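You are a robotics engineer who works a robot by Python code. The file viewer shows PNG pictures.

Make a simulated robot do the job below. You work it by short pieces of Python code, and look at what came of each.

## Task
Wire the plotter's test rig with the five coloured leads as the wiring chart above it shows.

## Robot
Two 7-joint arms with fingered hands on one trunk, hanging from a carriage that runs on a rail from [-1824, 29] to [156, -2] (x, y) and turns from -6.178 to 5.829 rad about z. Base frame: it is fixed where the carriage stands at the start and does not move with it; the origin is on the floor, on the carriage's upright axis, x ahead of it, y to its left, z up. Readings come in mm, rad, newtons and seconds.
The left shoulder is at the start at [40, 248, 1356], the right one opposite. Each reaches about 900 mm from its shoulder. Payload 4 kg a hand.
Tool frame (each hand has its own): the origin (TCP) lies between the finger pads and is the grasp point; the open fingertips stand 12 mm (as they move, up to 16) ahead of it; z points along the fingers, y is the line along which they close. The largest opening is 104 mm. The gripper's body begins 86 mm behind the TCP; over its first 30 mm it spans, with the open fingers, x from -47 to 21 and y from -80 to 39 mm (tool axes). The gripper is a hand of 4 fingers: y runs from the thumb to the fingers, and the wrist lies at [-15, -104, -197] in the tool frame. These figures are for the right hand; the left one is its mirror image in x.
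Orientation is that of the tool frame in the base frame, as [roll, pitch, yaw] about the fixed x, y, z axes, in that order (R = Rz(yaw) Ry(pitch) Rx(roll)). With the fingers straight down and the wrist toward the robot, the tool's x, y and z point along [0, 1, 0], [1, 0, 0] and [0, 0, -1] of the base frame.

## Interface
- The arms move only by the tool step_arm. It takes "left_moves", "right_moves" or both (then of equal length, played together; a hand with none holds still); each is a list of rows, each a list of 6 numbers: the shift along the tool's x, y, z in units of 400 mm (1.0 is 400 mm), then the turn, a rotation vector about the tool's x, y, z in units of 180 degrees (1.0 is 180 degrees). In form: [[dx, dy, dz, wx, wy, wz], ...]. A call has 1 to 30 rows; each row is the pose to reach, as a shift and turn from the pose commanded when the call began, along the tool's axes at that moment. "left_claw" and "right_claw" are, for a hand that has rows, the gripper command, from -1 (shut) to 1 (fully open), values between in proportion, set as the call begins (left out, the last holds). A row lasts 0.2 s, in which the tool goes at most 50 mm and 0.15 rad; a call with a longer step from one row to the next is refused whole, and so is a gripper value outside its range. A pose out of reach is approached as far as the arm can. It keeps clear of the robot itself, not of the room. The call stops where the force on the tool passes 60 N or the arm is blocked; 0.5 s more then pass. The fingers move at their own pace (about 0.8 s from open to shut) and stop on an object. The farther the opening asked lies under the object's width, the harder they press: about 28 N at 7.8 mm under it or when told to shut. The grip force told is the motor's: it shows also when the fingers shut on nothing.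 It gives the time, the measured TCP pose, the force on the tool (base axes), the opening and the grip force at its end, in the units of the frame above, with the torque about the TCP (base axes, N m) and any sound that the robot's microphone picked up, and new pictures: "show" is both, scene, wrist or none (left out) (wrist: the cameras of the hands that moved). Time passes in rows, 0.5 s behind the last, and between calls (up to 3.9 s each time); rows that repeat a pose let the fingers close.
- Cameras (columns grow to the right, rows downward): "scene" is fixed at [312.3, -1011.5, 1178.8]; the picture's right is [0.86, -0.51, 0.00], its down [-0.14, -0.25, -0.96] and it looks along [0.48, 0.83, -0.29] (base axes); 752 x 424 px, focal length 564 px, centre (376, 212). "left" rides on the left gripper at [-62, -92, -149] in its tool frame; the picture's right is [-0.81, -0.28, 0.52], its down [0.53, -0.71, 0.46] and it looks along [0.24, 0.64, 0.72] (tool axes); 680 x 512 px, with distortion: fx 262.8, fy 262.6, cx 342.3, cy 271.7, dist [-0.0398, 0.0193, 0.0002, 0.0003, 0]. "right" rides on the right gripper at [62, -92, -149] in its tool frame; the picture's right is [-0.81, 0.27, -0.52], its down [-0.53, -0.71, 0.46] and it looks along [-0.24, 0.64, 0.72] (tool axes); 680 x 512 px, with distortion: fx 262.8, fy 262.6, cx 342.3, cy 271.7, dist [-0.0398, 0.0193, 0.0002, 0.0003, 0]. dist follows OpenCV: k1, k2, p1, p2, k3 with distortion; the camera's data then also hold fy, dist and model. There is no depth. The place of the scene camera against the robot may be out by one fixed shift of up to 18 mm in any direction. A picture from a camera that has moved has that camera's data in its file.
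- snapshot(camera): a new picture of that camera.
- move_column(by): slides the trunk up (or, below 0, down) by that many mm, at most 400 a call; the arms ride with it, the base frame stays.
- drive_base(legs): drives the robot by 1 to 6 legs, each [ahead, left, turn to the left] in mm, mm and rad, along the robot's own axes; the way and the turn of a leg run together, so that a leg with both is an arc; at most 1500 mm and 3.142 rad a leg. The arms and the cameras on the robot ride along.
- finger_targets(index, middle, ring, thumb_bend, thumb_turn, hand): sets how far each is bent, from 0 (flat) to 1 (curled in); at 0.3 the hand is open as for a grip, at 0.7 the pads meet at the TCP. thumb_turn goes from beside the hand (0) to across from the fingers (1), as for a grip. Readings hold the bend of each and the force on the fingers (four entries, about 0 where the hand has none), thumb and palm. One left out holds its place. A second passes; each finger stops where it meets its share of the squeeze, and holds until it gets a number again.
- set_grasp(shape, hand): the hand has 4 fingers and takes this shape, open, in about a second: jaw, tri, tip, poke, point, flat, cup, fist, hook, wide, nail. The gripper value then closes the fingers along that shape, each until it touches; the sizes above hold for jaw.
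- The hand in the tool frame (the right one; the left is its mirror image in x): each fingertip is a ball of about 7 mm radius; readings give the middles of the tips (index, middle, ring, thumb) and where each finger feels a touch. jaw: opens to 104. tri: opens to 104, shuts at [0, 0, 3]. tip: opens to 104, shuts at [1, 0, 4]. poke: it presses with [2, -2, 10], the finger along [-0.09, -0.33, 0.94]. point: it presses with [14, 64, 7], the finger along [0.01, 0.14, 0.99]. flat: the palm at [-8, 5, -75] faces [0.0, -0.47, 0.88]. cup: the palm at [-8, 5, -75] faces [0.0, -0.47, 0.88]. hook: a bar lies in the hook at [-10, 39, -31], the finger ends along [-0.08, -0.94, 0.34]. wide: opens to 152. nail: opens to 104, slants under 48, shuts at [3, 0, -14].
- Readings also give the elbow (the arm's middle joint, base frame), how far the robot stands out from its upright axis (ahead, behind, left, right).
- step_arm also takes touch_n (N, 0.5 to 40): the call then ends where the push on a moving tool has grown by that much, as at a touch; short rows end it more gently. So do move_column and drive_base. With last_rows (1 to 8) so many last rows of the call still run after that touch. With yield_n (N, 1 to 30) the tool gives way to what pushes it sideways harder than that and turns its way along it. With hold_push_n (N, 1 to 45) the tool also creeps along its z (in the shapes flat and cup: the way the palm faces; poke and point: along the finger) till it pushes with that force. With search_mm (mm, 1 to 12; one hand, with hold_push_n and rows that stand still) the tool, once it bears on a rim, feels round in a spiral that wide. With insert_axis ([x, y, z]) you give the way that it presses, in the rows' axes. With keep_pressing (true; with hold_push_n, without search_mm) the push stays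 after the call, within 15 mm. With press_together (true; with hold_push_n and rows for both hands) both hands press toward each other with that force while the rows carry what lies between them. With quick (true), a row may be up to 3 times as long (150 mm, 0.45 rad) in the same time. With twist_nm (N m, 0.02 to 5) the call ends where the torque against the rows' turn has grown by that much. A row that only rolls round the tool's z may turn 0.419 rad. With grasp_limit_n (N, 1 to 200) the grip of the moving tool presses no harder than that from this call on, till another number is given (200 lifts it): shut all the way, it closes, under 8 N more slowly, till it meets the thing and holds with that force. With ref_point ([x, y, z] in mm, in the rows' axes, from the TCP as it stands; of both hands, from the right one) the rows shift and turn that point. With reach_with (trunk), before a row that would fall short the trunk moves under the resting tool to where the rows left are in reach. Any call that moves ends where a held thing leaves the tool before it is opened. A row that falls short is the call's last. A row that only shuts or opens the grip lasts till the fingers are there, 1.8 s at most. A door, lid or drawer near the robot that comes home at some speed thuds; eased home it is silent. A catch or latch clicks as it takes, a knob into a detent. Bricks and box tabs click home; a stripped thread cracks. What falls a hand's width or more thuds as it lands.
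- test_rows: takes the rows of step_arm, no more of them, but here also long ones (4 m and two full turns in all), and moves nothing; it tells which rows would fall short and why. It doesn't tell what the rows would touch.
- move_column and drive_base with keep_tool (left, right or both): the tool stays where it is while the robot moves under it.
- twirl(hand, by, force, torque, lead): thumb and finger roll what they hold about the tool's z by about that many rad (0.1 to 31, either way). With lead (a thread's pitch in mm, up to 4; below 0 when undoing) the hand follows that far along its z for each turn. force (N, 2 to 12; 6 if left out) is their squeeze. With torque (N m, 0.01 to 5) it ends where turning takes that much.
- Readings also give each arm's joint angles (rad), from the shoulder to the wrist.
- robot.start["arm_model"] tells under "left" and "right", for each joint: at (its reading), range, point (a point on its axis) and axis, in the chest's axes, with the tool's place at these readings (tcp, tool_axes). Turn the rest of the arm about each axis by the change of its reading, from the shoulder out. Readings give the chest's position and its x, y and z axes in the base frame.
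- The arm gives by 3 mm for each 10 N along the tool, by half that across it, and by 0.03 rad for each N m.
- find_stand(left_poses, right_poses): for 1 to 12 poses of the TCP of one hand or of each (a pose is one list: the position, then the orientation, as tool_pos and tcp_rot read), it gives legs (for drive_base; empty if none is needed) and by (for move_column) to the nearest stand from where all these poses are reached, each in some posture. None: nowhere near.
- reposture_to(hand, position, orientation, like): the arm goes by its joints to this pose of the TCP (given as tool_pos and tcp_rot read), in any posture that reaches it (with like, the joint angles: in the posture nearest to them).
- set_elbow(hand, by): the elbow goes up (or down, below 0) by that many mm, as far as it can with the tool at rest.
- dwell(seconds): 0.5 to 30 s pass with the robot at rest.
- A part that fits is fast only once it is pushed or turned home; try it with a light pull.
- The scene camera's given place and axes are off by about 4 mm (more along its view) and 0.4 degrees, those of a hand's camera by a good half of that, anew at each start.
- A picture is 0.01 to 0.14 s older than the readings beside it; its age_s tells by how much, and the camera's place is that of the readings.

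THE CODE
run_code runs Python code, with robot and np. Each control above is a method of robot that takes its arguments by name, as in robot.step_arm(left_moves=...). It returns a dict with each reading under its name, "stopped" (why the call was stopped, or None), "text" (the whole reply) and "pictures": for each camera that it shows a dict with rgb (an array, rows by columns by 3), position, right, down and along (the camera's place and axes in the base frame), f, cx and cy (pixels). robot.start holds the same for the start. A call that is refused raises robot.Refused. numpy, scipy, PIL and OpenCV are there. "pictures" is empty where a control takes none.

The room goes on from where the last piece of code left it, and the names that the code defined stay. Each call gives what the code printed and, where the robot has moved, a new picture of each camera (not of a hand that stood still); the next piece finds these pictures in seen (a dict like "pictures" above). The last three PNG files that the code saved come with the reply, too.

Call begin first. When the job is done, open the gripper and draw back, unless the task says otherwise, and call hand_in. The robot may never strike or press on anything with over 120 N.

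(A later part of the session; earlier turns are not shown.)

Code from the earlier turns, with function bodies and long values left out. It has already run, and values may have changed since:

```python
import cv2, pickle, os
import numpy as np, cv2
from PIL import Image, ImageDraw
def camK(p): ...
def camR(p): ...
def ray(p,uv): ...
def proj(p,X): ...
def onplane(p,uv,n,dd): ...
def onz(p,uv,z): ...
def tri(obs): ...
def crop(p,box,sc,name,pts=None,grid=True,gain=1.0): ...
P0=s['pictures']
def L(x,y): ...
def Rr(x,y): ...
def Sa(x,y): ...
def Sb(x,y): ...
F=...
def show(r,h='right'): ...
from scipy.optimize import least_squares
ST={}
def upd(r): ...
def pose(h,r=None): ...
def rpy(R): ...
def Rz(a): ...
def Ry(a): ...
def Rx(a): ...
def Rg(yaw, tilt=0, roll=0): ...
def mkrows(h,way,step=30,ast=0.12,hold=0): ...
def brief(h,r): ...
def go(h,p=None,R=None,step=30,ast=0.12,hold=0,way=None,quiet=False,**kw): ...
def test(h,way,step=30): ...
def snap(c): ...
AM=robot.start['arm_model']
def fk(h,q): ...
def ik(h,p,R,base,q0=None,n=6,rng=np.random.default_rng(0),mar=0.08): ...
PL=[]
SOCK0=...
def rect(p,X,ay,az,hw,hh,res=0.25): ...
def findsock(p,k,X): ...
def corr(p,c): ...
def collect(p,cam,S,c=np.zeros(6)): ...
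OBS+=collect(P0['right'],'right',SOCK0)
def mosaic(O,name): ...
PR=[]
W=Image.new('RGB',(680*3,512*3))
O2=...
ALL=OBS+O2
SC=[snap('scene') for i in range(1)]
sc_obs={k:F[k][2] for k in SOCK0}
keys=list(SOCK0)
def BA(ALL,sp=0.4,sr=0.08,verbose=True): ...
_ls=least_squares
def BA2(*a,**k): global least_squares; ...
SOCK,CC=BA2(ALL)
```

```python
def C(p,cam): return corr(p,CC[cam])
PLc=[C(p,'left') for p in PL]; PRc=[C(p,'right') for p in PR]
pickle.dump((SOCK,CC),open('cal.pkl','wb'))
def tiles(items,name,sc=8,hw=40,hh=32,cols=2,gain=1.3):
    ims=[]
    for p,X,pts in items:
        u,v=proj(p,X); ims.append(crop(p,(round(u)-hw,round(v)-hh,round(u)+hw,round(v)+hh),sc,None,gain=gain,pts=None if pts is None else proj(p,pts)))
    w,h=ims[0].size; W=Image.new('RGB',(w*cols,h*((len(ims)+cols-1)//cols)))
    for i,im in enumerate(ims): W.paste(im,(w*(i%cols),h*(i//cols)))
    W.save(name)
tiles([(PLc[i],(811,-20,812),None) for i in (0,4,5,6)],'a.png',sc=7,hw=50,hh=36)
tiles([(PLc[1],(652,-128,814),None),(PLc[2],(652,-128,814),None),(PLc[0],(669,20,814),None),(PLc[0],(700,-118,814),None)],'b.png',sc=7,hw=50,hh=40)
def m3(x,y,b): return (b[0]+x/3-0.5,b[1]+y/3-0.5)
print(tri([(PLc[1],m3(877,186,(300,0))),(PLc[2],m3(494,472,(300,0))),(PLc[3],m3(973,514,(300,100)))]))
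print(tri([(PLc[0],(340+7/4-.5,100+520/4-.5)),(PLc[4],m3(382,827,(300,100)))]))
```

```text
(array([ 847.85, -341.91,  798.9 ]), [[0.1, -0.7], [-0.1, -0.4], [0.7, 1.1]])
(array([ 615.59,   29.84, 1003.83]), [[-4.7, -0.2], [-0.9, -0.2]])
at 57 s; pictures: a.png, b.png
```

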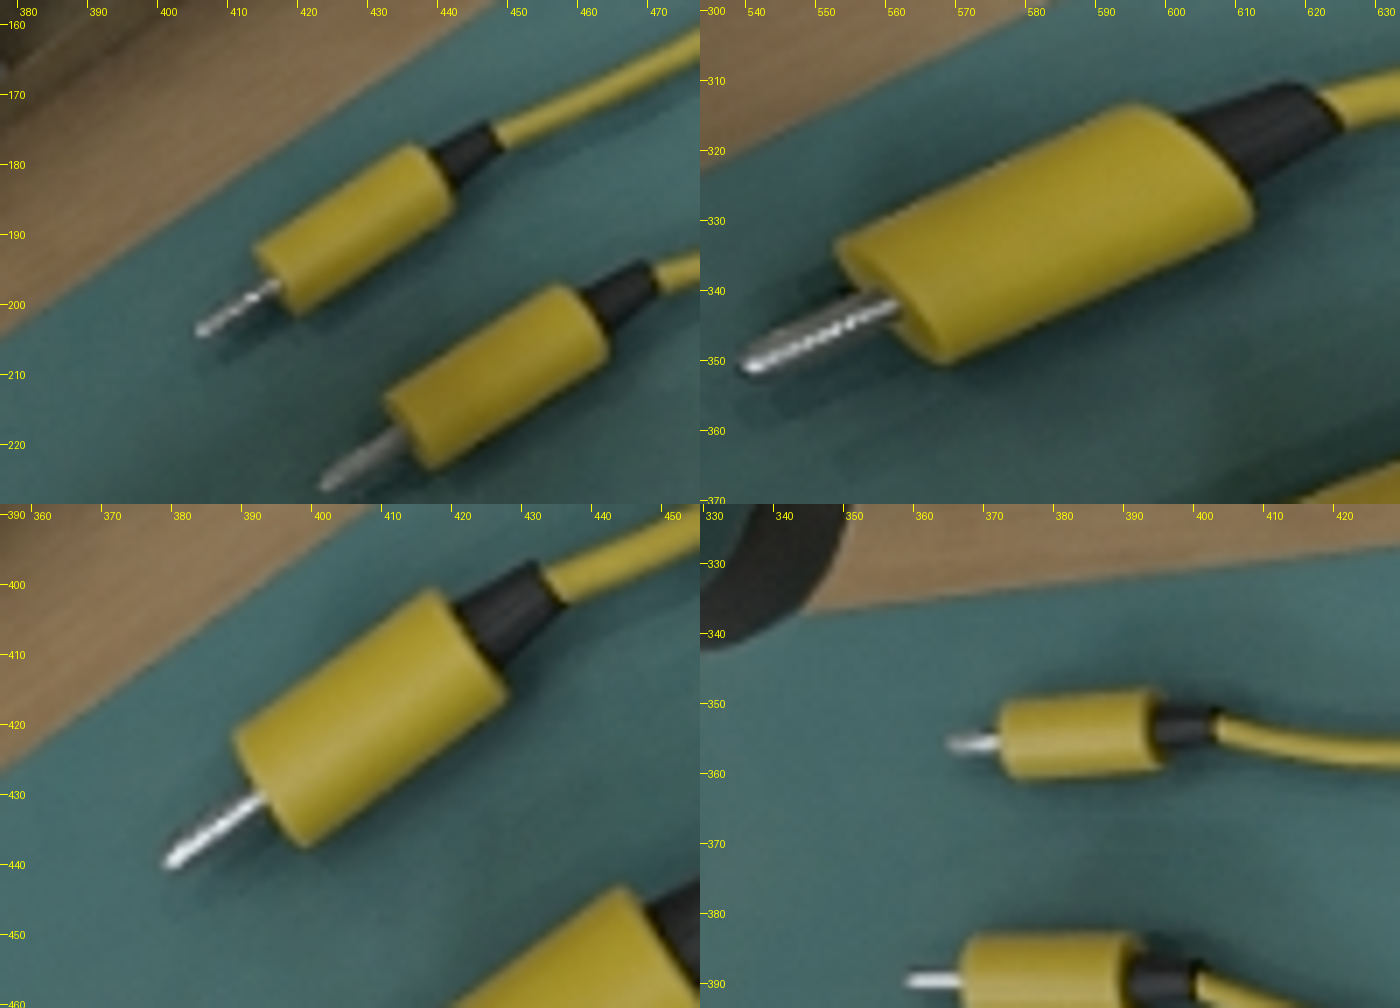

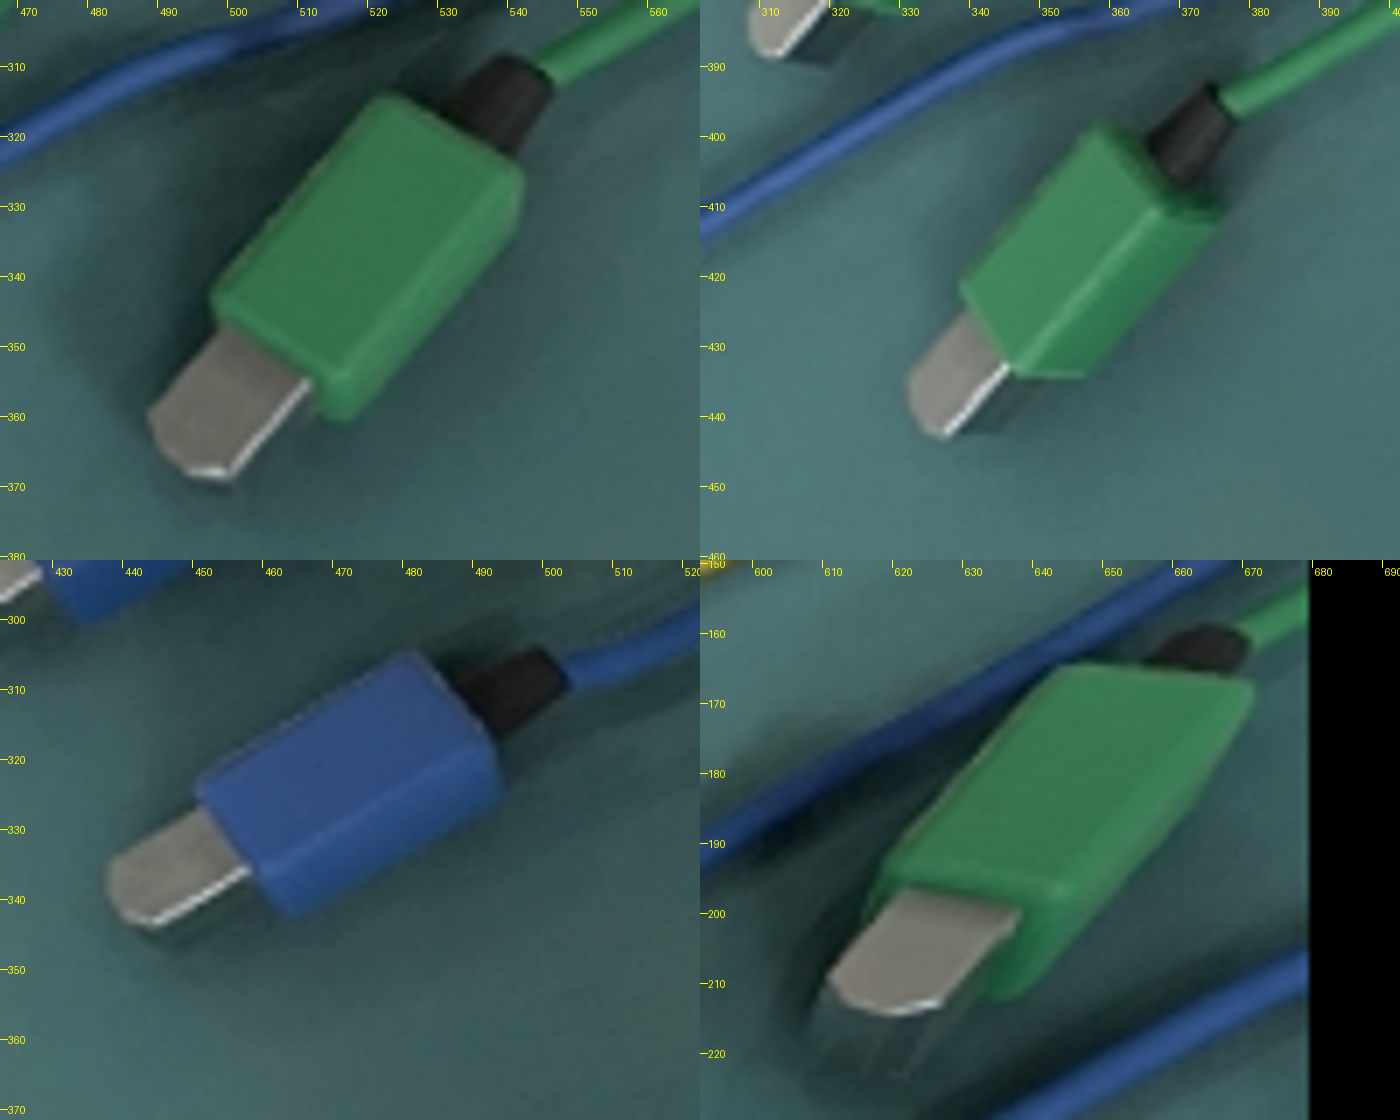

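```python
lib4='''
from scipy.ndimage import map_coordinates, gaussian_filter
def score(rgb,col):
    a=rgb.astype(float); R,G,B=a[...,0],a[...,1],a[...,2]
    if col=='y': return np.minimum(R,G*1.2)-B
    if col=='o': return R-0.5*G-0.5*B
    if col=='r': return R-0.5*G-0.5*B
    if col=='b': return B-0.85*G-0.15*R
    if col=='g': return G-0.85*B-0.15*R
DIM={'y':('c',13,26,14),'o':('c',13,26,14),'r':('c',14,26,11),'b':('b',18,16,28,14),'g':('b',18,16,28,14)}
def plugR(a): return Rz(a[0])@Ry(-a[1])@Rx(a[2])   # yaw, pitch (tip up), roll
def bodypts(dim):
    if dim[0]=='c':
        t=np.linspace(0,2*np.pi,40,endpoint=False); r=dim[1]/2; L=dim[2]
        return np.vstack([np.c_[np.full(40,x),rr*np.cos(t),rr*np.sin(t)] for x,rr in((0,r-.5),(-.5,r),(-L+.5,r),(-L,r-.5))])
    w,h,L=dim[1]/2,dim[2]/2,dim[3]; e=1.0; P=[]
    for x,ex in((0,-e),(-L,e)):
        for sy in(1,-1):
            for sz in(1,-1):
                P+=[(x,sy*(w-e),sz*(h-e)),(x+ex,sy*w,sz*(h-e)),(x+ex,sy*(w-e),sz*h),(x+ex*.3,sy*(w-.3*e),sz*(h-e)),(x+ex,sy*(w-.3*e),sz*(h-.3*e)),(x+ex*.3,sy*(w-e),sz*(h-.3*e))]
    return np.array(P)
def hull(p,X,R,dim):
    uv=proj(p,bodypts(dim)@R.T+X).astype(np.float32)
    return cv2.convexHull(uv)[:,0].astype(float)
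def samp(H,ds=0.8):
    out=[]; c=H.mean(0); Hn=np.roll(H,-1,0); Ls=np.linalg.norm(Hn-H,axis=1); cum=np.r_[0,np.cumsum(Ls)]
    s=np.arange(0,cum[-1],ds); i=np.searchsorted(cum,s,side='right')-1
    d=(Hn-H)[i]/Ls[i,None]; P=H[i]+d*(s-cum[i])[:,None]; N=np.c_[d[:,1],-d[:,0]]
    N*=np.sign(((P-c)*N).sum(1))[:,None]; return P,N
def sdist(H,P):
    c=H.mean(0); d=np.roll(H,-1,0)-H; L=np.linalg.norm(d,axis=1); k=L>1e-4; d=d[k]/L[k,None]; H=H[k]
    N=np.c_[d[:,1],-d[:,0]]; N*=np.sign(((H-c)*N).sum(1))[:,None]
    return ((P[:,None]-H[None])*N[None]).sum(2).max(1)
def edges(p,S,H,rng,mask=None):
    P,N=samp(H); ts=np.arange(-rng-1.5,rng+1.51,0.25); Q=P[:,None]+N[:,None]*ts[None,:,None]
    V=map_coordinates(S,[Q[...,1],Q[...,0]],order=1,mode='nearest')
    m=np.zeros(S.shape,np.uint8); cv2.fillConvexPoly(m,np.round(H).astype(np.int32),1)
    lev=np.percentile(S[m>0],80) if m.sum() else 1; E=[]
    for v,q,n in zip(V,Q,N):
        if q.min()<1 or q[:,0].max()>S.shape[1]-2 or q[:,1].max()>S.shape[0]-2: continue
        g=-(v[4:]-v[:-4]); j=np.argmax(g[4:-4])+4
        w=np.clip(g[max(0,j-4):j+5]-0.5*g[j],0,None)
        if g[j]<=0: continue
        jj=(w*np.arange(max(0,j-4),max(0,j-4)+len(w))).sum()/w.sum()+2
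        hi=v[max(0,int(jj)-8)]; lo=v[min(len(v)-1,int(jj)+8)]
        if hi-lo<0.35*lev or lo>0.45*lev: continue
        e=q[0]+n*0.25*jj
        if mask is not None and mask[int(round(e[1])),int(round(e[0]))]: continue
        E.append(e)
    return np.array(E).reshape(-1,2)
def fitplug(pics,col,X,a,dim=None,fitdim=False,prior=None,its=(5,3,2,1.5),masks=None,sig=(5,5,5,10,10,10)):
    dim=dim or DIM[col]; nd=2 if dim[0]=='c' else 3
    x=np.r_[X,a,dim[1:1+nd]].astype(float); x0=x.copy(); Ss=[score(p['rgb'],col) for p in pics]
    D=lambda x:(dim[0],)+tuple(x[6:6+nd])+(dim[-1],)
    sg=np.r_[sig,[3 if fitdim else 0.01]*nd]
    for rg in its:
        Es=[edges(p,S,hull(p,x[:3],plugR(x[3:6]),D(x)),rg,None if masks is None else masks[i]) for i,(p,S) in enumerate(zip(pics,Ss))]
        W=[np.ones(len(E)) for E in Es]
        def ds(x): return [sdist(hull(p,x[:3],plugR(x[3:6]),D(x)),E) if len(E) else np.zeros(0) for p,E in zip(pics,Es)]
        for k in range(3):
            f=lambda d:np.concatenate([w*e for w,e in zip(W,ds(x+d))]+[(x+d-x0)/sg*2]+([prior(x+d)] if prior else []))
            f0=f(np.zeros(len(x))); J=np.array([(f(np.eye(len(x))[i]*0.05)-f(-np.eye(len(x))[i]*0.05))/0.1 for i in range(len(x))]).T
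            x=x-np.linalg.lstsq(J,f0,rcond=None)[0]
            W=[1/np.sqrt(1+(e/max(0.4,rg/5))**2) for e in ds(x)]
    return x[:3],x[3:6],D(x),Es,[round(float(np.median(np.abs(e))),2) if len(e) else None for e in ds(x)]
def overlay(pics,X,a,dim,name,Es=None,cols=3,size=460,extra=None,R=None):
    R=plugR(a) if R is None else R; ims=[]
    for i,p in enumerate(pics):
        H=hull(p,X,R,dim); tip=proj(p,X+R[:,0]*dim[-1]); c=proj(p,X-R[:,0]*6); hw=int(max(16,1.35*np.abs(np.vstack([H,tip])-c).max()))
        b=(int(c[0])-hw,int(c[1])-hw,int(c[0])+hw,int(c[1])+hw); sc=size/(2*hw)
        im=crop(p,b,sc,None,gain=1.3); d=ImageDraw.Draw(im); T=lambda q:tuple((np.array(q)-b[:2]+0.5)*sc)
        d.line([T(q) for q in H]+[T(H[0])],fill=(255,255,255)); d.line([T(proj(p,X)),T(tip)],fill=(255,0,255))
        if Es is not None:
            for e in Es[i]: x,y=T(e); d.point((x,y),fill=(255,0,0))
        if extra is not None:
            for e in np.atleast_2d(proj(p,extra)): x,y=T(e); d.ellipse((x-2,y-2,x+2,y+2),outline=(0,255,255))
        ims.append(im)
    cols=min(cols,len(ims)); W=Image.new('RGB',(size*cols,size*((len(ims)+cols-1)//cols)))
    for i,im in enumerate(ims): W.paste(im,(size*(i%cols),size*(i//cols)))
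    if name: W.save(name)
    return W
'''
open('lib4.py','w').write(lib4); exec(lib4)
pics=[PLc[i] for i in (0,4,5,6)]+[PRc[0],PRc[-1]]
X,a,dim,Es,e=fitplug(pics,'y',(812,-11,809),(90,0,0),fitdim=True); print(X,a,dim,e); overlay(pics,X,a,dim,'a.png',Es)
pics=[PLc[i] for i in (1,2,8)]+[PRc[0],C(P0['scene'],'scene'),C(P0['left'],'left')]
X,a,dim,Es,e=fitplug(pics,'g',(648,-118,810),(105,0,0),fitdim=True); print(X,a,dim,e); overlay(pics,X,a,dim,'b.png',Es)
pics=[PLc[i] for i in (0,1,2,8)]+[PRc[0],C(P0['scene'],'scene')]
X,a,dim,Es,e=fitplug(pics,'b',(711,33,810),(90,0,0),fitdim=True); print(X,a,dim,e); overlay(pics,X,a,dim,'c.png',Es)
```

```text
[817.17  -9.98 808.5 ] [87.33 -3.23 -0.6 ] ('c', np.float64(12.183798038646156), np.float64(25.020731182333773), 14) [1.14, 0.56, 0.72, 0.19, 0.33, 0.17]
[ 649.64 -120.03  812.12] [110.88  -0.17   8.15] ('b', np.float64(11.223647475745175), np.float64(15.088379057659338), np.float64(24.002075364837378), 14) [0.3, 1.06, 0.62, 0.57, 0.32, 0.22]
[712.1   31.94 812.31] [92.38 -2.85 -0.72] ('b', np.float64(12.661939372283326), np.float64(15.91973600596809), np.float64(25.32606143635844), 14) [1.36, 0.59, 0.86, 0.46, 0.19, 0.31]
at 57 s; pictures: a.png, b.png, c.png
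```

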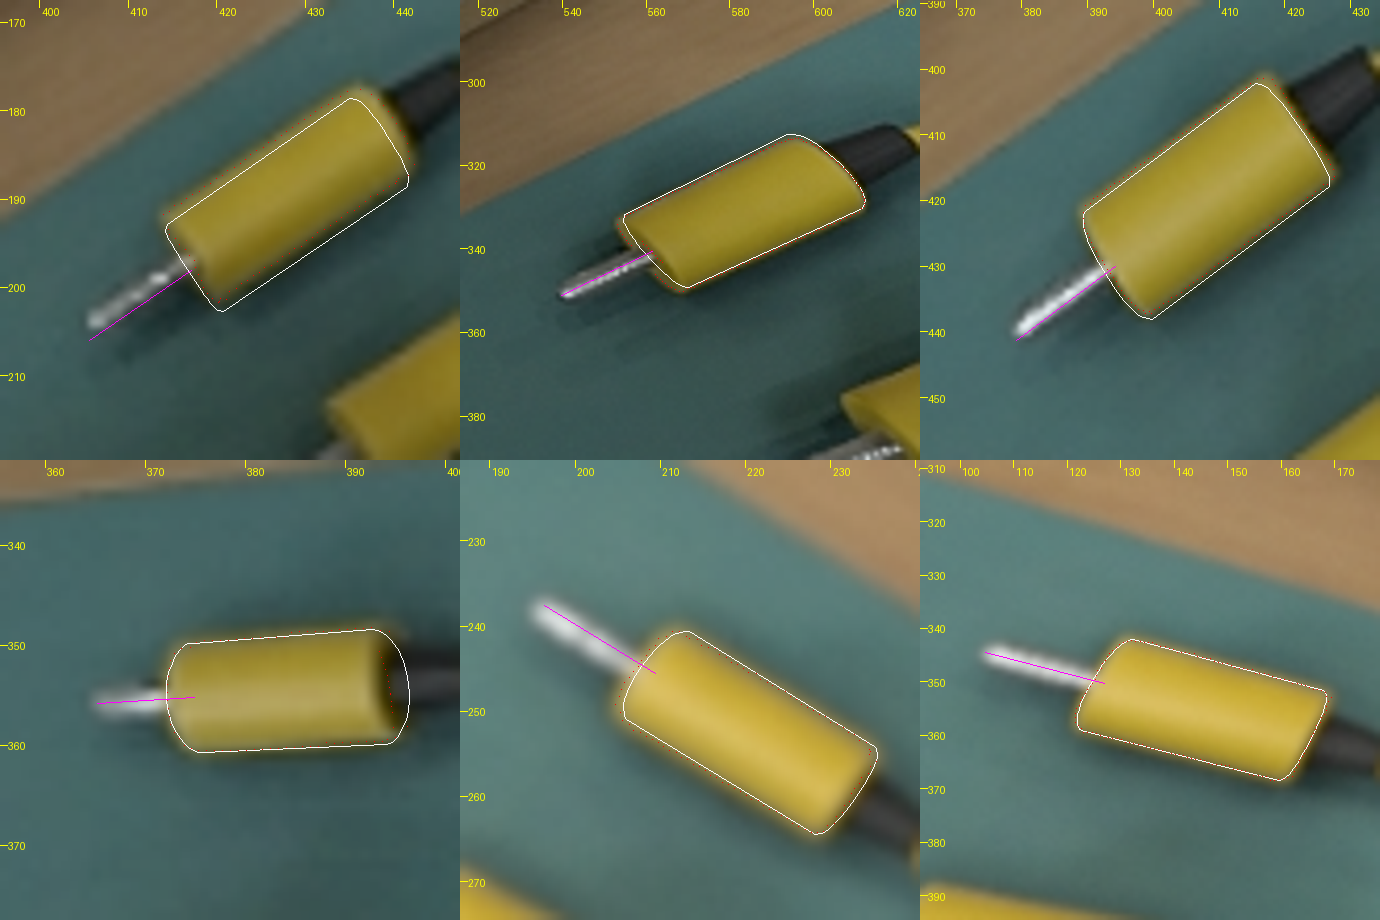

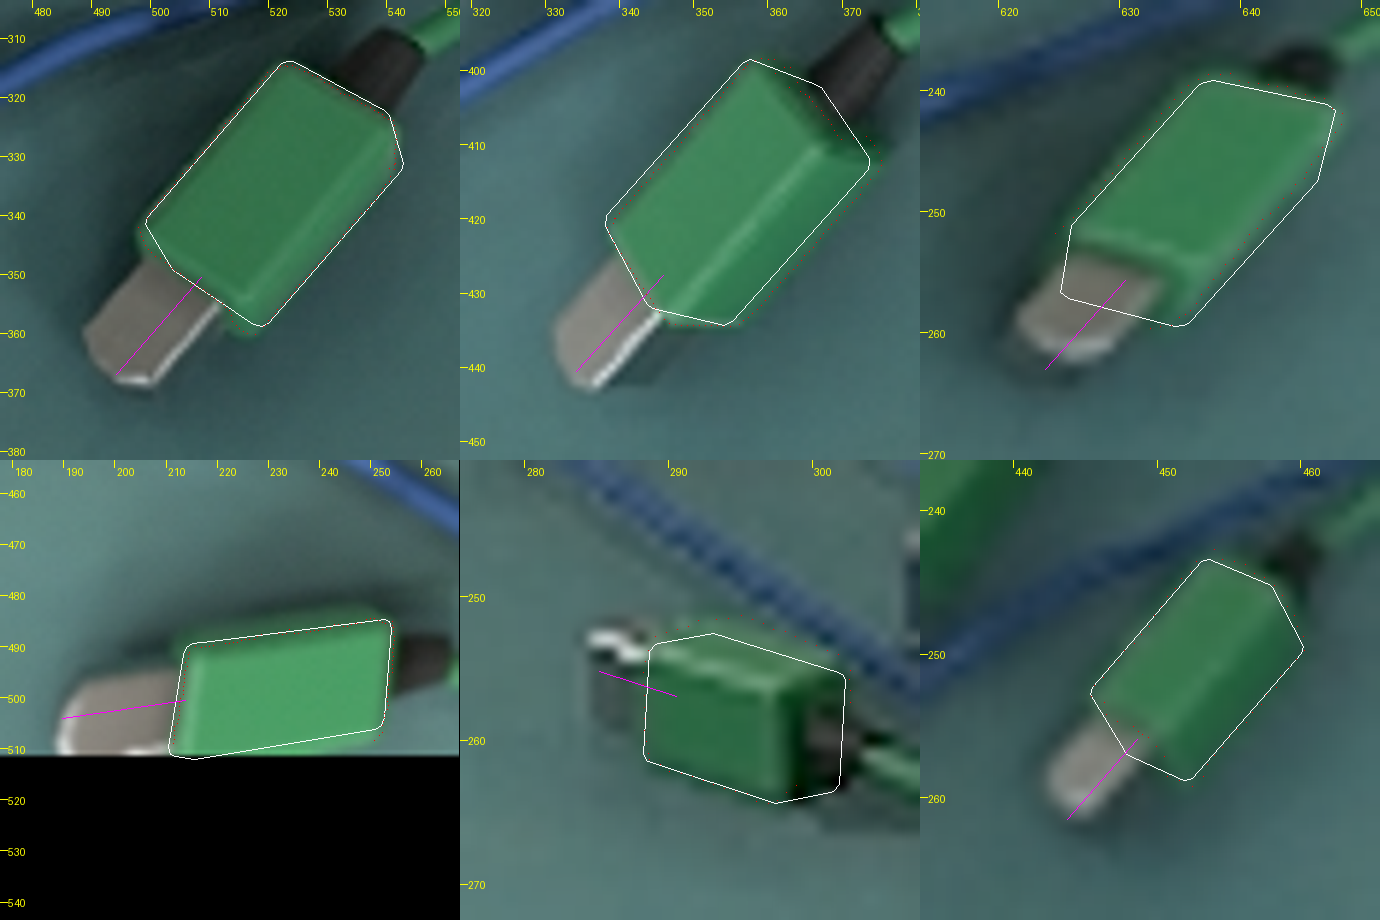

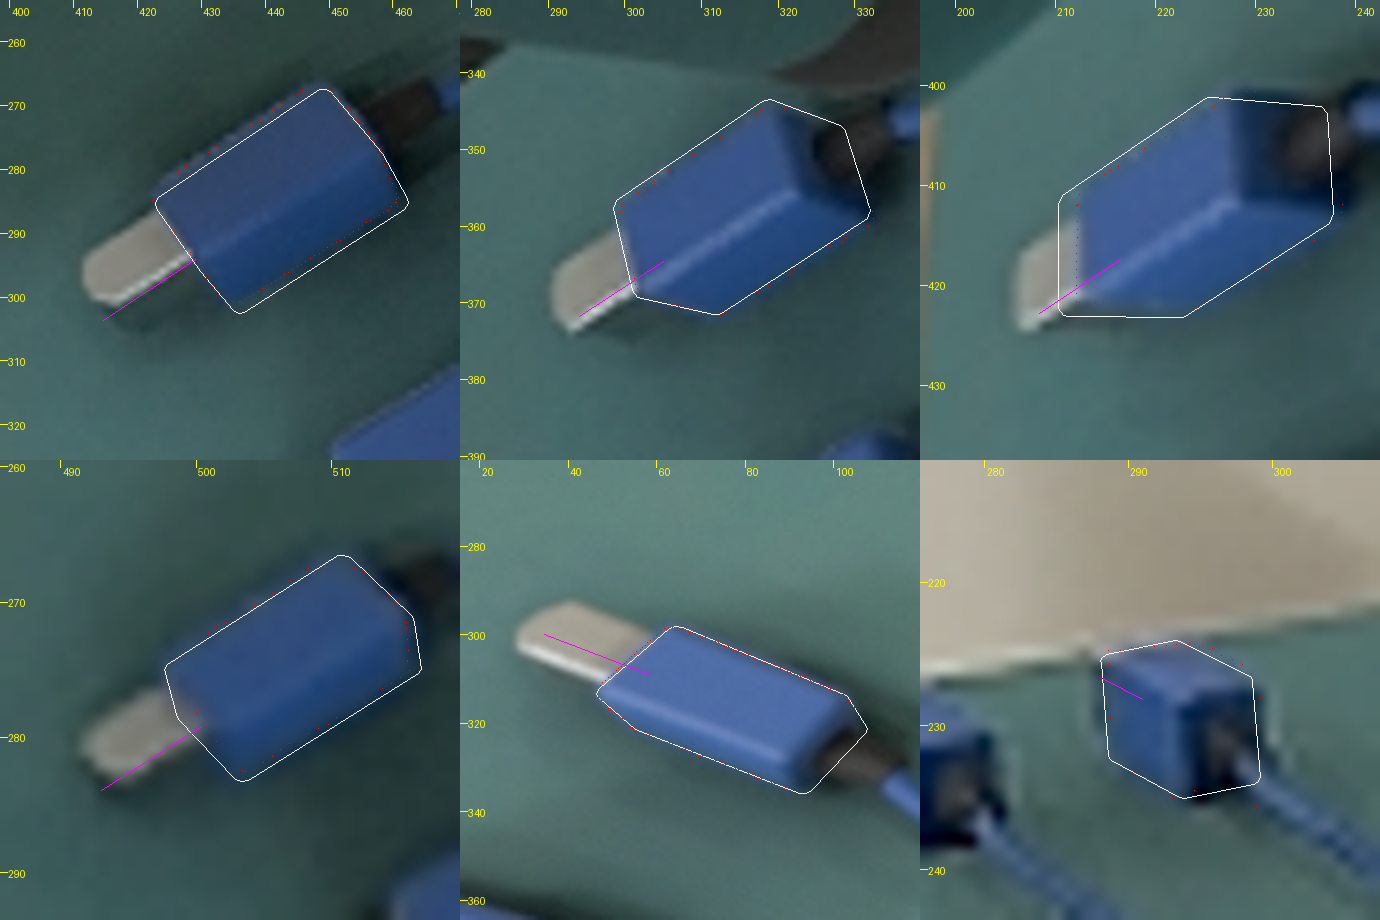

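```python
def refine(p,S=None,sp=0.4,sr=0.08,keys_=None):
    S=S or SOCK; O=[(k,findsock(p,k,X)) for k,X in S.items() if keys_ is None or k in keys_]; O=[(k,f[0]) for k,f in O if f is not None]
    O=[(k,uv) for k,uv in O if np.linalg.norm(uv-proj(p,S[k]))<2.5]
    if not O: return p
    f=lambda c:np.r_[((np.atleast_2d(proj(corr(p,c),[S[k] for k,_ in O]))-np.array([u for _,u in O]))/0.12).ravel(),c/np.array([sp]*3+[sr]*3)]
    c=_ls(f,np.zeros(6),method='lm').x; return corr(p,c)
PLc=[refine(p) for p in PLc]; PRc=[refine(p) for p in PRc]
def tl(p,X,x,y,hw=50,hh=40,sc=7):
    u,v=proj(p,X); return (round(u)-hw+x/sc-0.5,round(v)-hh+y/sc-0.5)
p1=C(PL[1],'left'); p2=C(PL[2],'left'); p0=C(PL[0],'left')
A=lambda x,y:tl(p1,(652,-128,814),x,y); B=lambda x,y:tl(p2,(652,-128,814),x-700,y)
for nm,a,b in [('rl',(385,98),(1100,125)),('rr',(517,180),(1160,208)),('fr',(340,383),(1012,368)),('fl',(215,300),(962,288)),('t_r0',(312,380),(1007,365)),('t_r1',(228,476),(944,434)),('t_l1',(150,412),(908,378))]:
    print(nm,tri([(PLc[1],A(*a)),(PLc[2],B(*b))]))
ims=[crop(PLc[0],(600,160,680,235),9,None,gain=2.2),crop(PLc[0],(405,270,465,315),12,None,gain=2.2),crop(PLc[2],(300,360,372,450),8,None,gain=1.8),crop(SC[0],(278,238,330,272),14,None,gain=1.8)]
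W=Image.new('RGB',(1460,1400)); W.paste(ims[0],(0,0)); W.paste(ims[1],(730,0)); W.paste(ims[2],(0,680)); W.paste(ims[3],(730,680)); W.save('a.png')
im,G,ok=rect(PLc[3],SOCK['M2'],(0,-1,0),(0,0,-1),10,8,0.05); g=im.astype(float).mean(2); t=(g[0].mean()+g[160,200])/2; print('socket',(g[160]<t).sum()*.05,(g[:,200]<t).sum()*.05)
for k in ('J2','DC'):
    im,G,ok=rect(PLc[3],SOCK[k],(0,-1,0),(0,0,-1),10,8,0.05); g=im.astype(float).mean(2); t=(g[0].mean()+g[160,200])/2; print(k,(g[160]<t).sum()*.05,(g[:,200]<t).sum()*.05)
```

```text
rl (array([ 664.1 , -140.  ,  818.49]), [[0.1, 0.1], [-0.0, -0.1]])
rr (array([ 653.4 , -143.88,  818.23]), [[-0.2, -0.3], [0.1, 0.2]])
fr (array([ 644.92, -121.83,  819.13]), [[-0.2, -0.3], [0.1, 0.3]])
fl (array([ 655.08, -117.58,  818.18]), [[0.3, 0.4], [-0.1, -0.3]])
t_r0 (array([ 646.08, -120.29,  817.34]), [[0.1, 0.2], [-0.1, -0.2]])
t_r1 (array([ 642.47, -109.87,  816.17]), [[-0.0, -0.1], [0.0, 0.1]])
t_l1 (array([ 649.29, -107.37,  816.98]), [[0.3, 0.5], [-0.1, -0.4]])
socket 13.0 8.8
J2 4.4 4.3
DC 6.800000000000001 6.550000000000001
at 57 s; pictures: a.png
```

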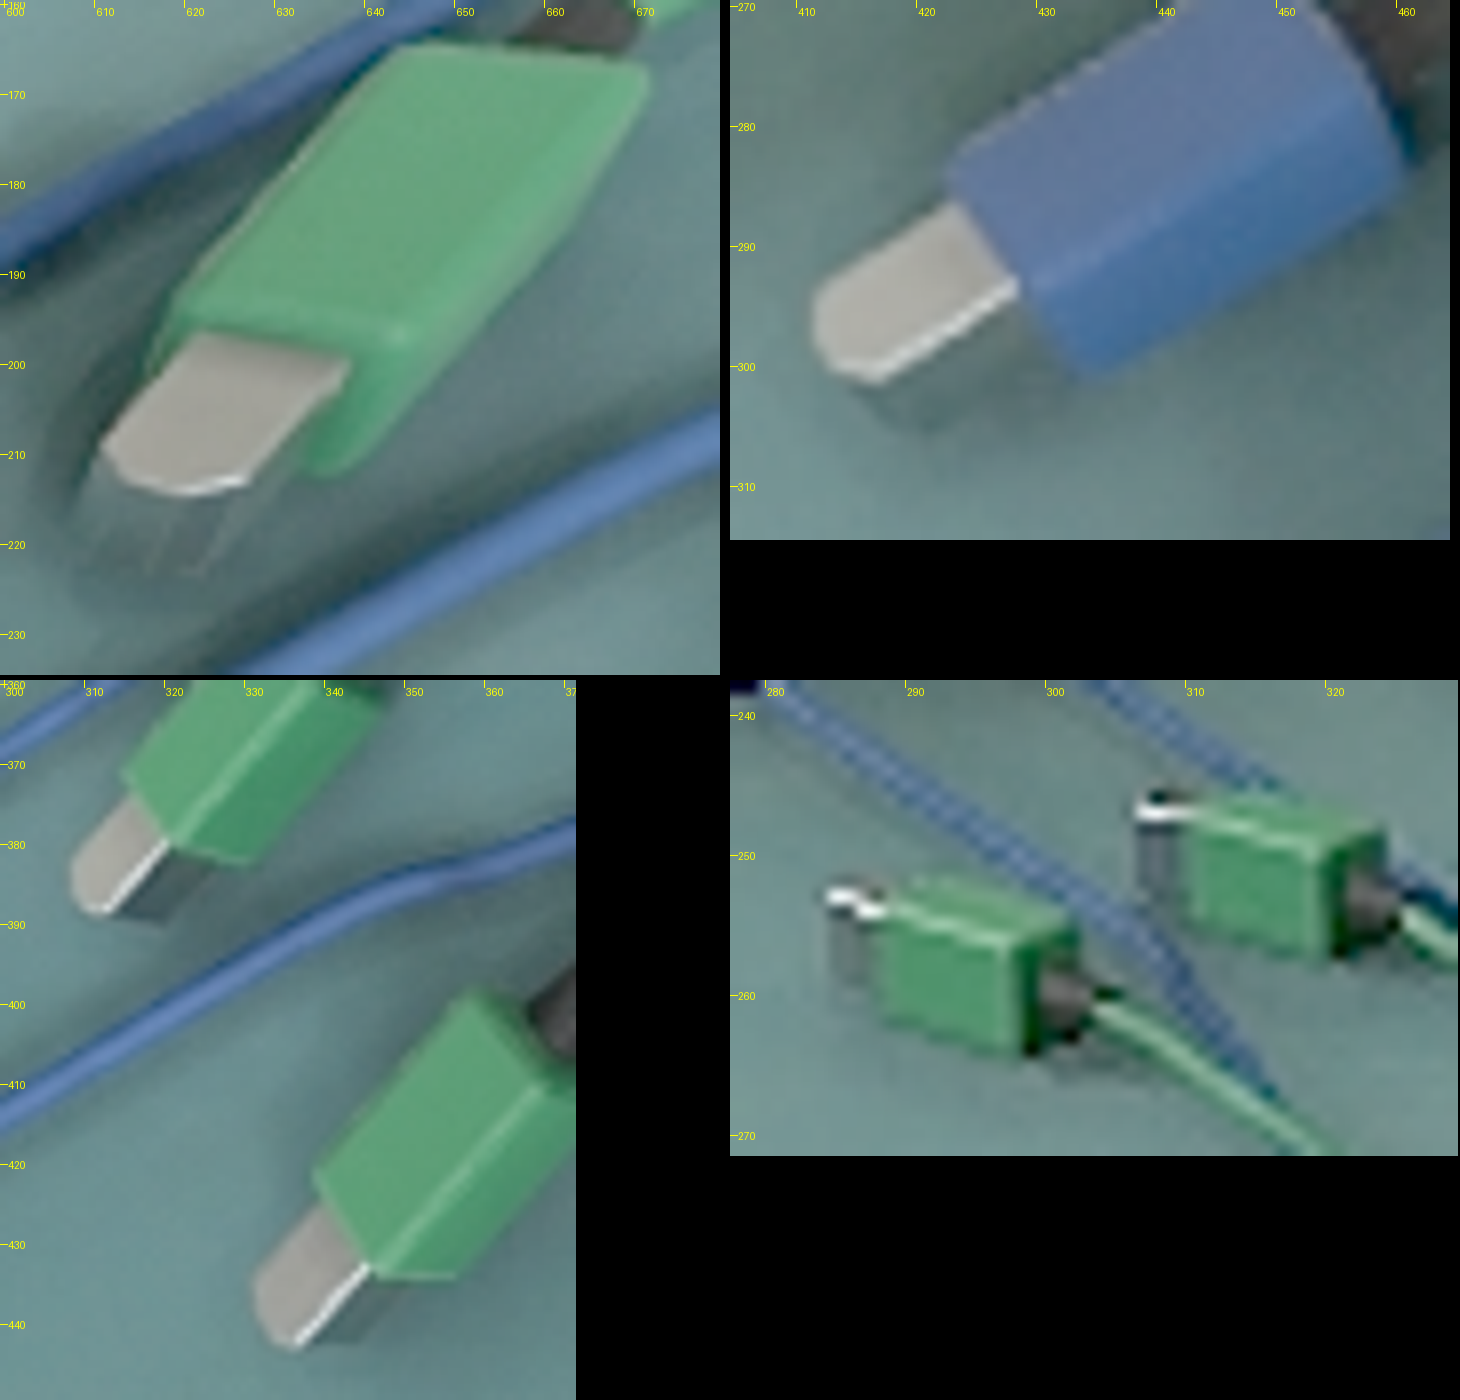

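```python
SCc=C(SC[0],'scene')
def vis(pics,X,mar=25):
    out=[]
    for p in pics:
        v=np.array(X)-p['position']; 
        if v@p['along']/np.linalg.norm(v)<0.55: continue
        u=proj(p,X); h,w=p['rgb'].shape[:2]
        if mar<u[0]<w-mar and mar<u[1]<h-mar: out.append(p)
    return out
def seenin(pics,X,col):
    out=[]
    for p in vis(pics,X):
        u=np.round(proj(p,X)).astype(int)
        if score(p['rgb'],col)[u[1]-1:u[1]+2,u[0]-1:u[0]+2].mean()>25: out.append(p)
    return out
PLUG={}
for nm,col,Xc,yaw,fn in [('r1','r',(785,-427,809),-30,'a.png'),('r2','r',(763,-463,809),-30,'b.png'),('o1','o',(706,-526,809),-5,'c.png')]:
    pics=seenin(PRc+[PLc[2],SCc,C(P0['left'],'left')],Xc,col)[-6:]
    X,a,dim,Es,e=fitplug(pics,col,np.array(Xc)+plugR((yaw,0,0))[:,0]*13,(yaw,0,0),fitdim=True); print(nm,X,a,np.round(dim[1:],1),e); overlay(pics,X,a,dim,fn,Es,size=400); PLUG[nm]=(X,a,dim)
```

```text
r1 [ 791.   -432.63  809.81] [-33.04  -0.07   0.18] [11.9 25.6 11. ] [0.18, 0.13, 0.18, 0.14, 0.14, 0.22]
r2 [ 768.61 -467.02  809.74] [-33.24  -0.64   0.44] [11.9 25.7 11. ] [0.04, 0.18, 0.17, 0.2, 0.19, 0.35]
o1 [ 714.72 -524.15  810.  ] [ 3.63 -0.06 -1.3 ] [12.1 25.8 14. ] [0.17, 0.17, 0.23, 0.57]
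at 57 s; pictures: a.png, b.png, c.png
```

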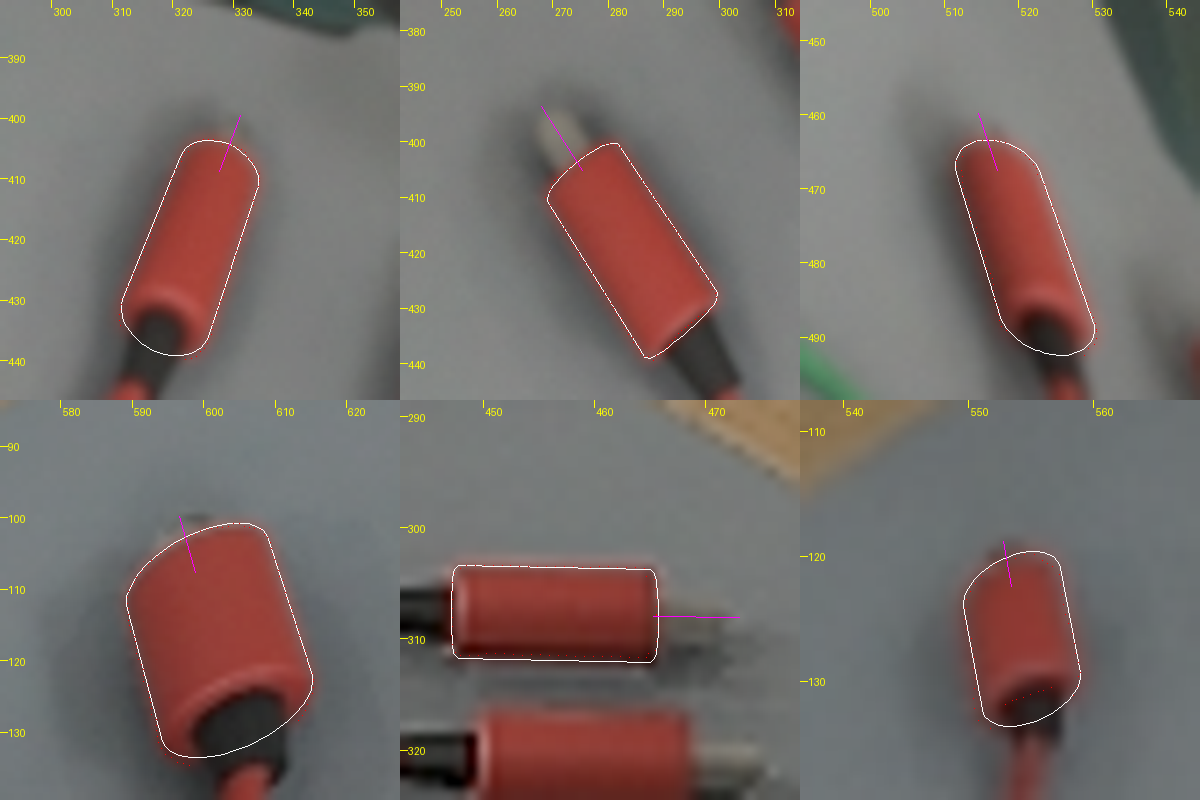

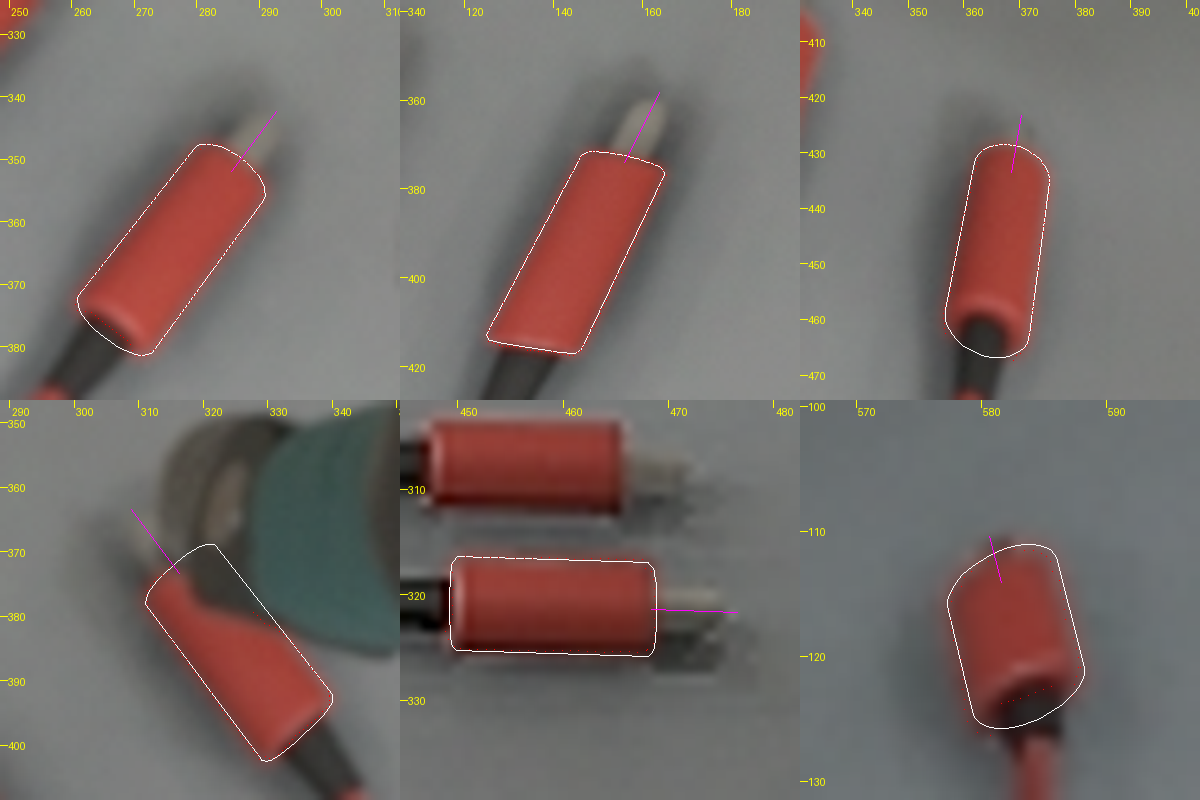

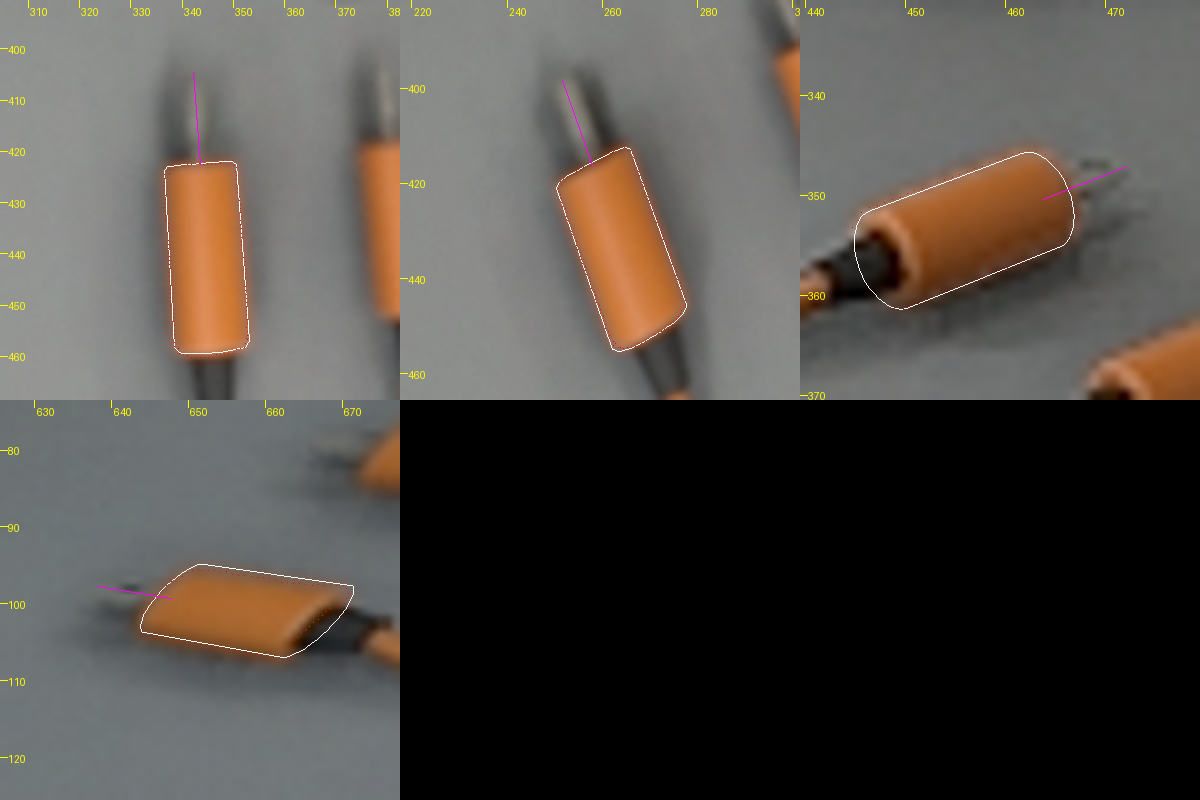

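```python
DIM={'y':('c',12,26,14),'o':('c',12,26,14),'r':('c',12,26,9.8),'b':('b',16,12,26,13.5),'g':('b',16,12,26,13.5)}
lib5='''
LO,HI=np.array(AM['right']['range']).T
def jac(q):
    m=AM['right']; R=np.eye(3); t=np.zeros(3); pts=[]; axs=[]
    for i in range(7):
        a=np.array(m['axis'][i]); a=a/np.linalg.norm(a); c=np.array(m['point'][i])
        pts.append(R@c+t); axs.append(R@a)
        Ri=cv2.Rodrigues(a*(q[i]-m['at'][i]))[0]; t=t+R@(c-Ri@c); R=R@Ri
    p=R@np.array(m['tcp'])+t; Rt=R@np.array(m['tool_axes']).T
    J=np.array([np.r_[np.cross(a,p-c),200*a] for a,c in zip(axs,pts)]).T
    return p,Rt,J,np.array(pts)
QN=np.array([0.3,0.9,-0.2,1.3,0,-1.2,1.6])
def ikn(p,R,base,q0=QN,it=80):
    bx,by,psi,cz=base; B=Rz(psi); o=np.array([bx,by,cz]); pl=B.T@(np.array(p)-o); Rl=B.T@R; q=np.array(q0,float)
    for k in range(it):
        a,b,J,pts=jac(q); e=np.r_[pl-a,200*cv2.Rodrigues(Rl@b.T)[0].ravel()]
        Ji=J.T@np.linalg.inv(J@J.T+25*np.eye(6)); g=(1/(q-LO+.02)**2-1/(HI-q+.02)**2); g[3]=0
        n=np.linalg.svd(J)[2][-1]; dn=np.clip(0.15*(n@g),-0.1,0.1)*n if k<it-8 else 0
        dq=Ji@e; dq*=min(1,0.3/np.abs(dq).max()); q=np.clip(q+dq+dn,LO,HI)
    return np.linalg.norm(e),q,min((q-LO).min(),(HI-q).min()),B@pts[3]+o
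def base():
    c=ST['chest position']; return (c[0],c[1],np.degrees(ST['robot x, y, heading'][2]),c[2])
'''
open('lib5.py','w').write(lib5); exec(lib5)
for psi in (10,20,30,45):
  for cz in (1220,1300):
    print(psi,cz)
    for p,R in [((755,-460,813),Rg(-33)),((880,-373,840),Rg(-1)),((877,-478,840),Rg(-1)),((875,-588,840),Rg(-1))]:
        e,q,m,el=ikn(p,R,(150,-2,psi,cz)); print('   ',round(e,1),q,round(m,2),el.round())
```

```text
10 1220
    0.0 [ 0.85 -0.06  0.91  1.04 -1.32 -1.63  1.58] 0.34 [ 487. -200. 1020.]
    0.0 [ 0.94  0.19  0.1   0.64 -0.62 -1.58  1.54] 0.42 [ 515. -255. 1058.]
    0.0 [ 1.02  0.47 -0.36  0.49 -0.1  -1.47  1.57] 0.45 [ 518. -329. 1090.]
    23.0 [ 1.18  0.54 -0.24  0.15 -0.22 -1.21  1.42] 0.12 [ 506. -368. 1097.]
10 1300
    0.0 [ 0.78  0.06  0.8   0.78 -1.14 -1.56  1.78] 0.45 [ 478. -239. 1086.]
    9.7 [ 1.01  0.28 -0.41  0.33 -0.15 -1.4   1.76] 0.3 [ 541. -241. 1196.]
    18.7 [ 1.14  0.36 -0.32  0.03 -0.23 -1.16  1.65] 0.0 [ 516. -312. 1157.]
    46.4 [ 1.09  0.52 -0.24  0.1  -0.21 -1.09  1.47] 0.07 [ 498. -361. 1155.]
20 1220
    0.0 [ 1.17  1.22 -1.62  1.25  1.22 -1.67  2.59] 0.34 [ 494. -454. 1163.]
    0.0 [ 0.81  0.11  0.66  0.99 -1.02 -1.54  1.29] 0.47 [ 524. -187. 1016.]
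    0.0 [ 1.    1.01 -1.15  0.89  0.75 -1.5   1.87] 0.5 [ 524. -406. 1125.]
    0.0 [ 0.85  0.79 -0.09  0.5  -0.07 -1.35  1.4 ] 0.46 [ 532. -370. 1090.]
20 1300
    0.0 [ 0.74  0.05  1.14  1.04 -1.3  -1.48  1.62] 0.45 [ 502. -185. 1071.]
    0.0 [ 0.71  0.33  0.22  0.75 -0.54 -1.51  1.59] 0.49 [ 518. -252. 1088.]
    0.0 [ 0.74  0.63 -0.19  0.59 -0.06 -1.39  1.63] 0.56 [ 525. -329. 1124.]
    20.7 [ 0.99  0.7  -0.12  0.1  -0.18 -1.06  1.46] 0.07 [ 528. -357. 1150.]
30 1220
    0.0 [ 0.56  1.49 -1.07  1.39  1.25 -1.61  2.63] 0.37 [ 505. -455. 1182.]
    0.0 [ 1.03  1.24 -1.35  1.21  0.96 -1.58  2.17] 0.43 [ 560. -395. 1156.]
    0.0 [ 0.71  1.32 -1.    1.09  0.9  -1.46  1.97] 0.55 [ 534. -423. 1151.]
    0.0 [ 0.5   1.26 -0.61  0.78  0.78 -1.32  1.67] 0.69 [ 527. -422. 1131.]
30 1300
    0.0 [ 0.41  1.3  -0.96  1.19  1.14 -1.53  2.61] 0.39 [ 514. -432. 1206.]
    0.0 [ 0.76  1.08 -1.09  1.01  0.81 -1.48  2.14] 0.52 [ 560. -367. 1181.]
    0.0 [ 0.52  1.1  -0.72  0.87  0.69 -1.37  1.92] 0.63 [ 537. -389. 1169.]
    0.0 [ 0.6   0.9   0.04  0.37  0.03 -1.16  1.47] 0.33 [ 557. -349. 1153.]
45 1220
    0.0 [-0.93  0.97  0.79  1.5   0.82 -1.83  2.43] 0.18 [ 466. -432. 1104.]
    0.0 [-0.6   1.21  0.46  1.4   0.73 -1.67  2.08] 0.34 [ 547. -392. 1120.]
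    0.0 [ 0.83  0.44  1.57  1.24 -1.28 -1.17  0.8 ] 0.83 [ 618. -121. 1031.]
    0.0 [ 0.57  0.74  1.56  0.91 -1.03 -1.19  0.84] 0.82 [ 609. -237. 1037.]
45 1300
    0.0 [-0.7   0.93  0.54  1.31  0.71 -1.7   2.42] 0.31 [ 475. -408. 1143.]
    0.0 [ 0.26  1.49 -0.96  1.23  1.15 -1.26  2.31] 0.69 [ 603. -355. 1254.]
    0.0 [ 0.55  0.46  1.47  1.05 -1.04 -1.19  1.02] 0.82 [ 580. -165. 1066.]
    0.0 [ 0.17  0.83  1.2   0.62 -0.5  -1.17  1.2 ] 0.59 [ 568. -300. 1106.]
at 57 s; pictures: none, as the robot has not moved
```

```python
def q(): print('   q',ST['right_joint angles'],'el',ST['right_elbow'],'chest',ST['chest position'])
r=go('right',(790,-330,920),Rg(45)); q()
r=upd(robot.set_elbow(hand='right',by=-250)); brief('right',r); q()
print(test('right',[((780,-426,870),Rg(-33))]))
```

```text
right t 59.1 stop None p [ 790.8 -329.8  919.8] rpy [-179.8   -0.2   45.3] F [0.6, 0.7, 0.1] w 34.7 g 0.1 snd []
   q [1.279, 2.037, -1.986, 1.991, 0.634, -1.049, 2.018] el [493.8, -440.9, 1340.2] chest [151.2, -2.4, 1316.3]
right t 61.2 stop None p [ 790.8 -330.   918.5] rpy [-179.7   -0.2   45.4] F [-0.4, 0.4, 0.5] w 34.7 g 0.0 snd []
   q [2.339, 2.559, -2.327, 1.99, 0.293, -1.41, 1.286] el [381.0, -406.0, 1121.0] chest [151.1, -2.1, 1316.1]
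every row is in reach
right fingertips at the last pose, as now bent (base frame): [[773.0, -452.0, 868.0], [758.0, -443.0, 868.0], [762.0, -407.0, 926.0], [793.0, -405.0, 869.0]]
at 61 s; pictures: scene, right
```

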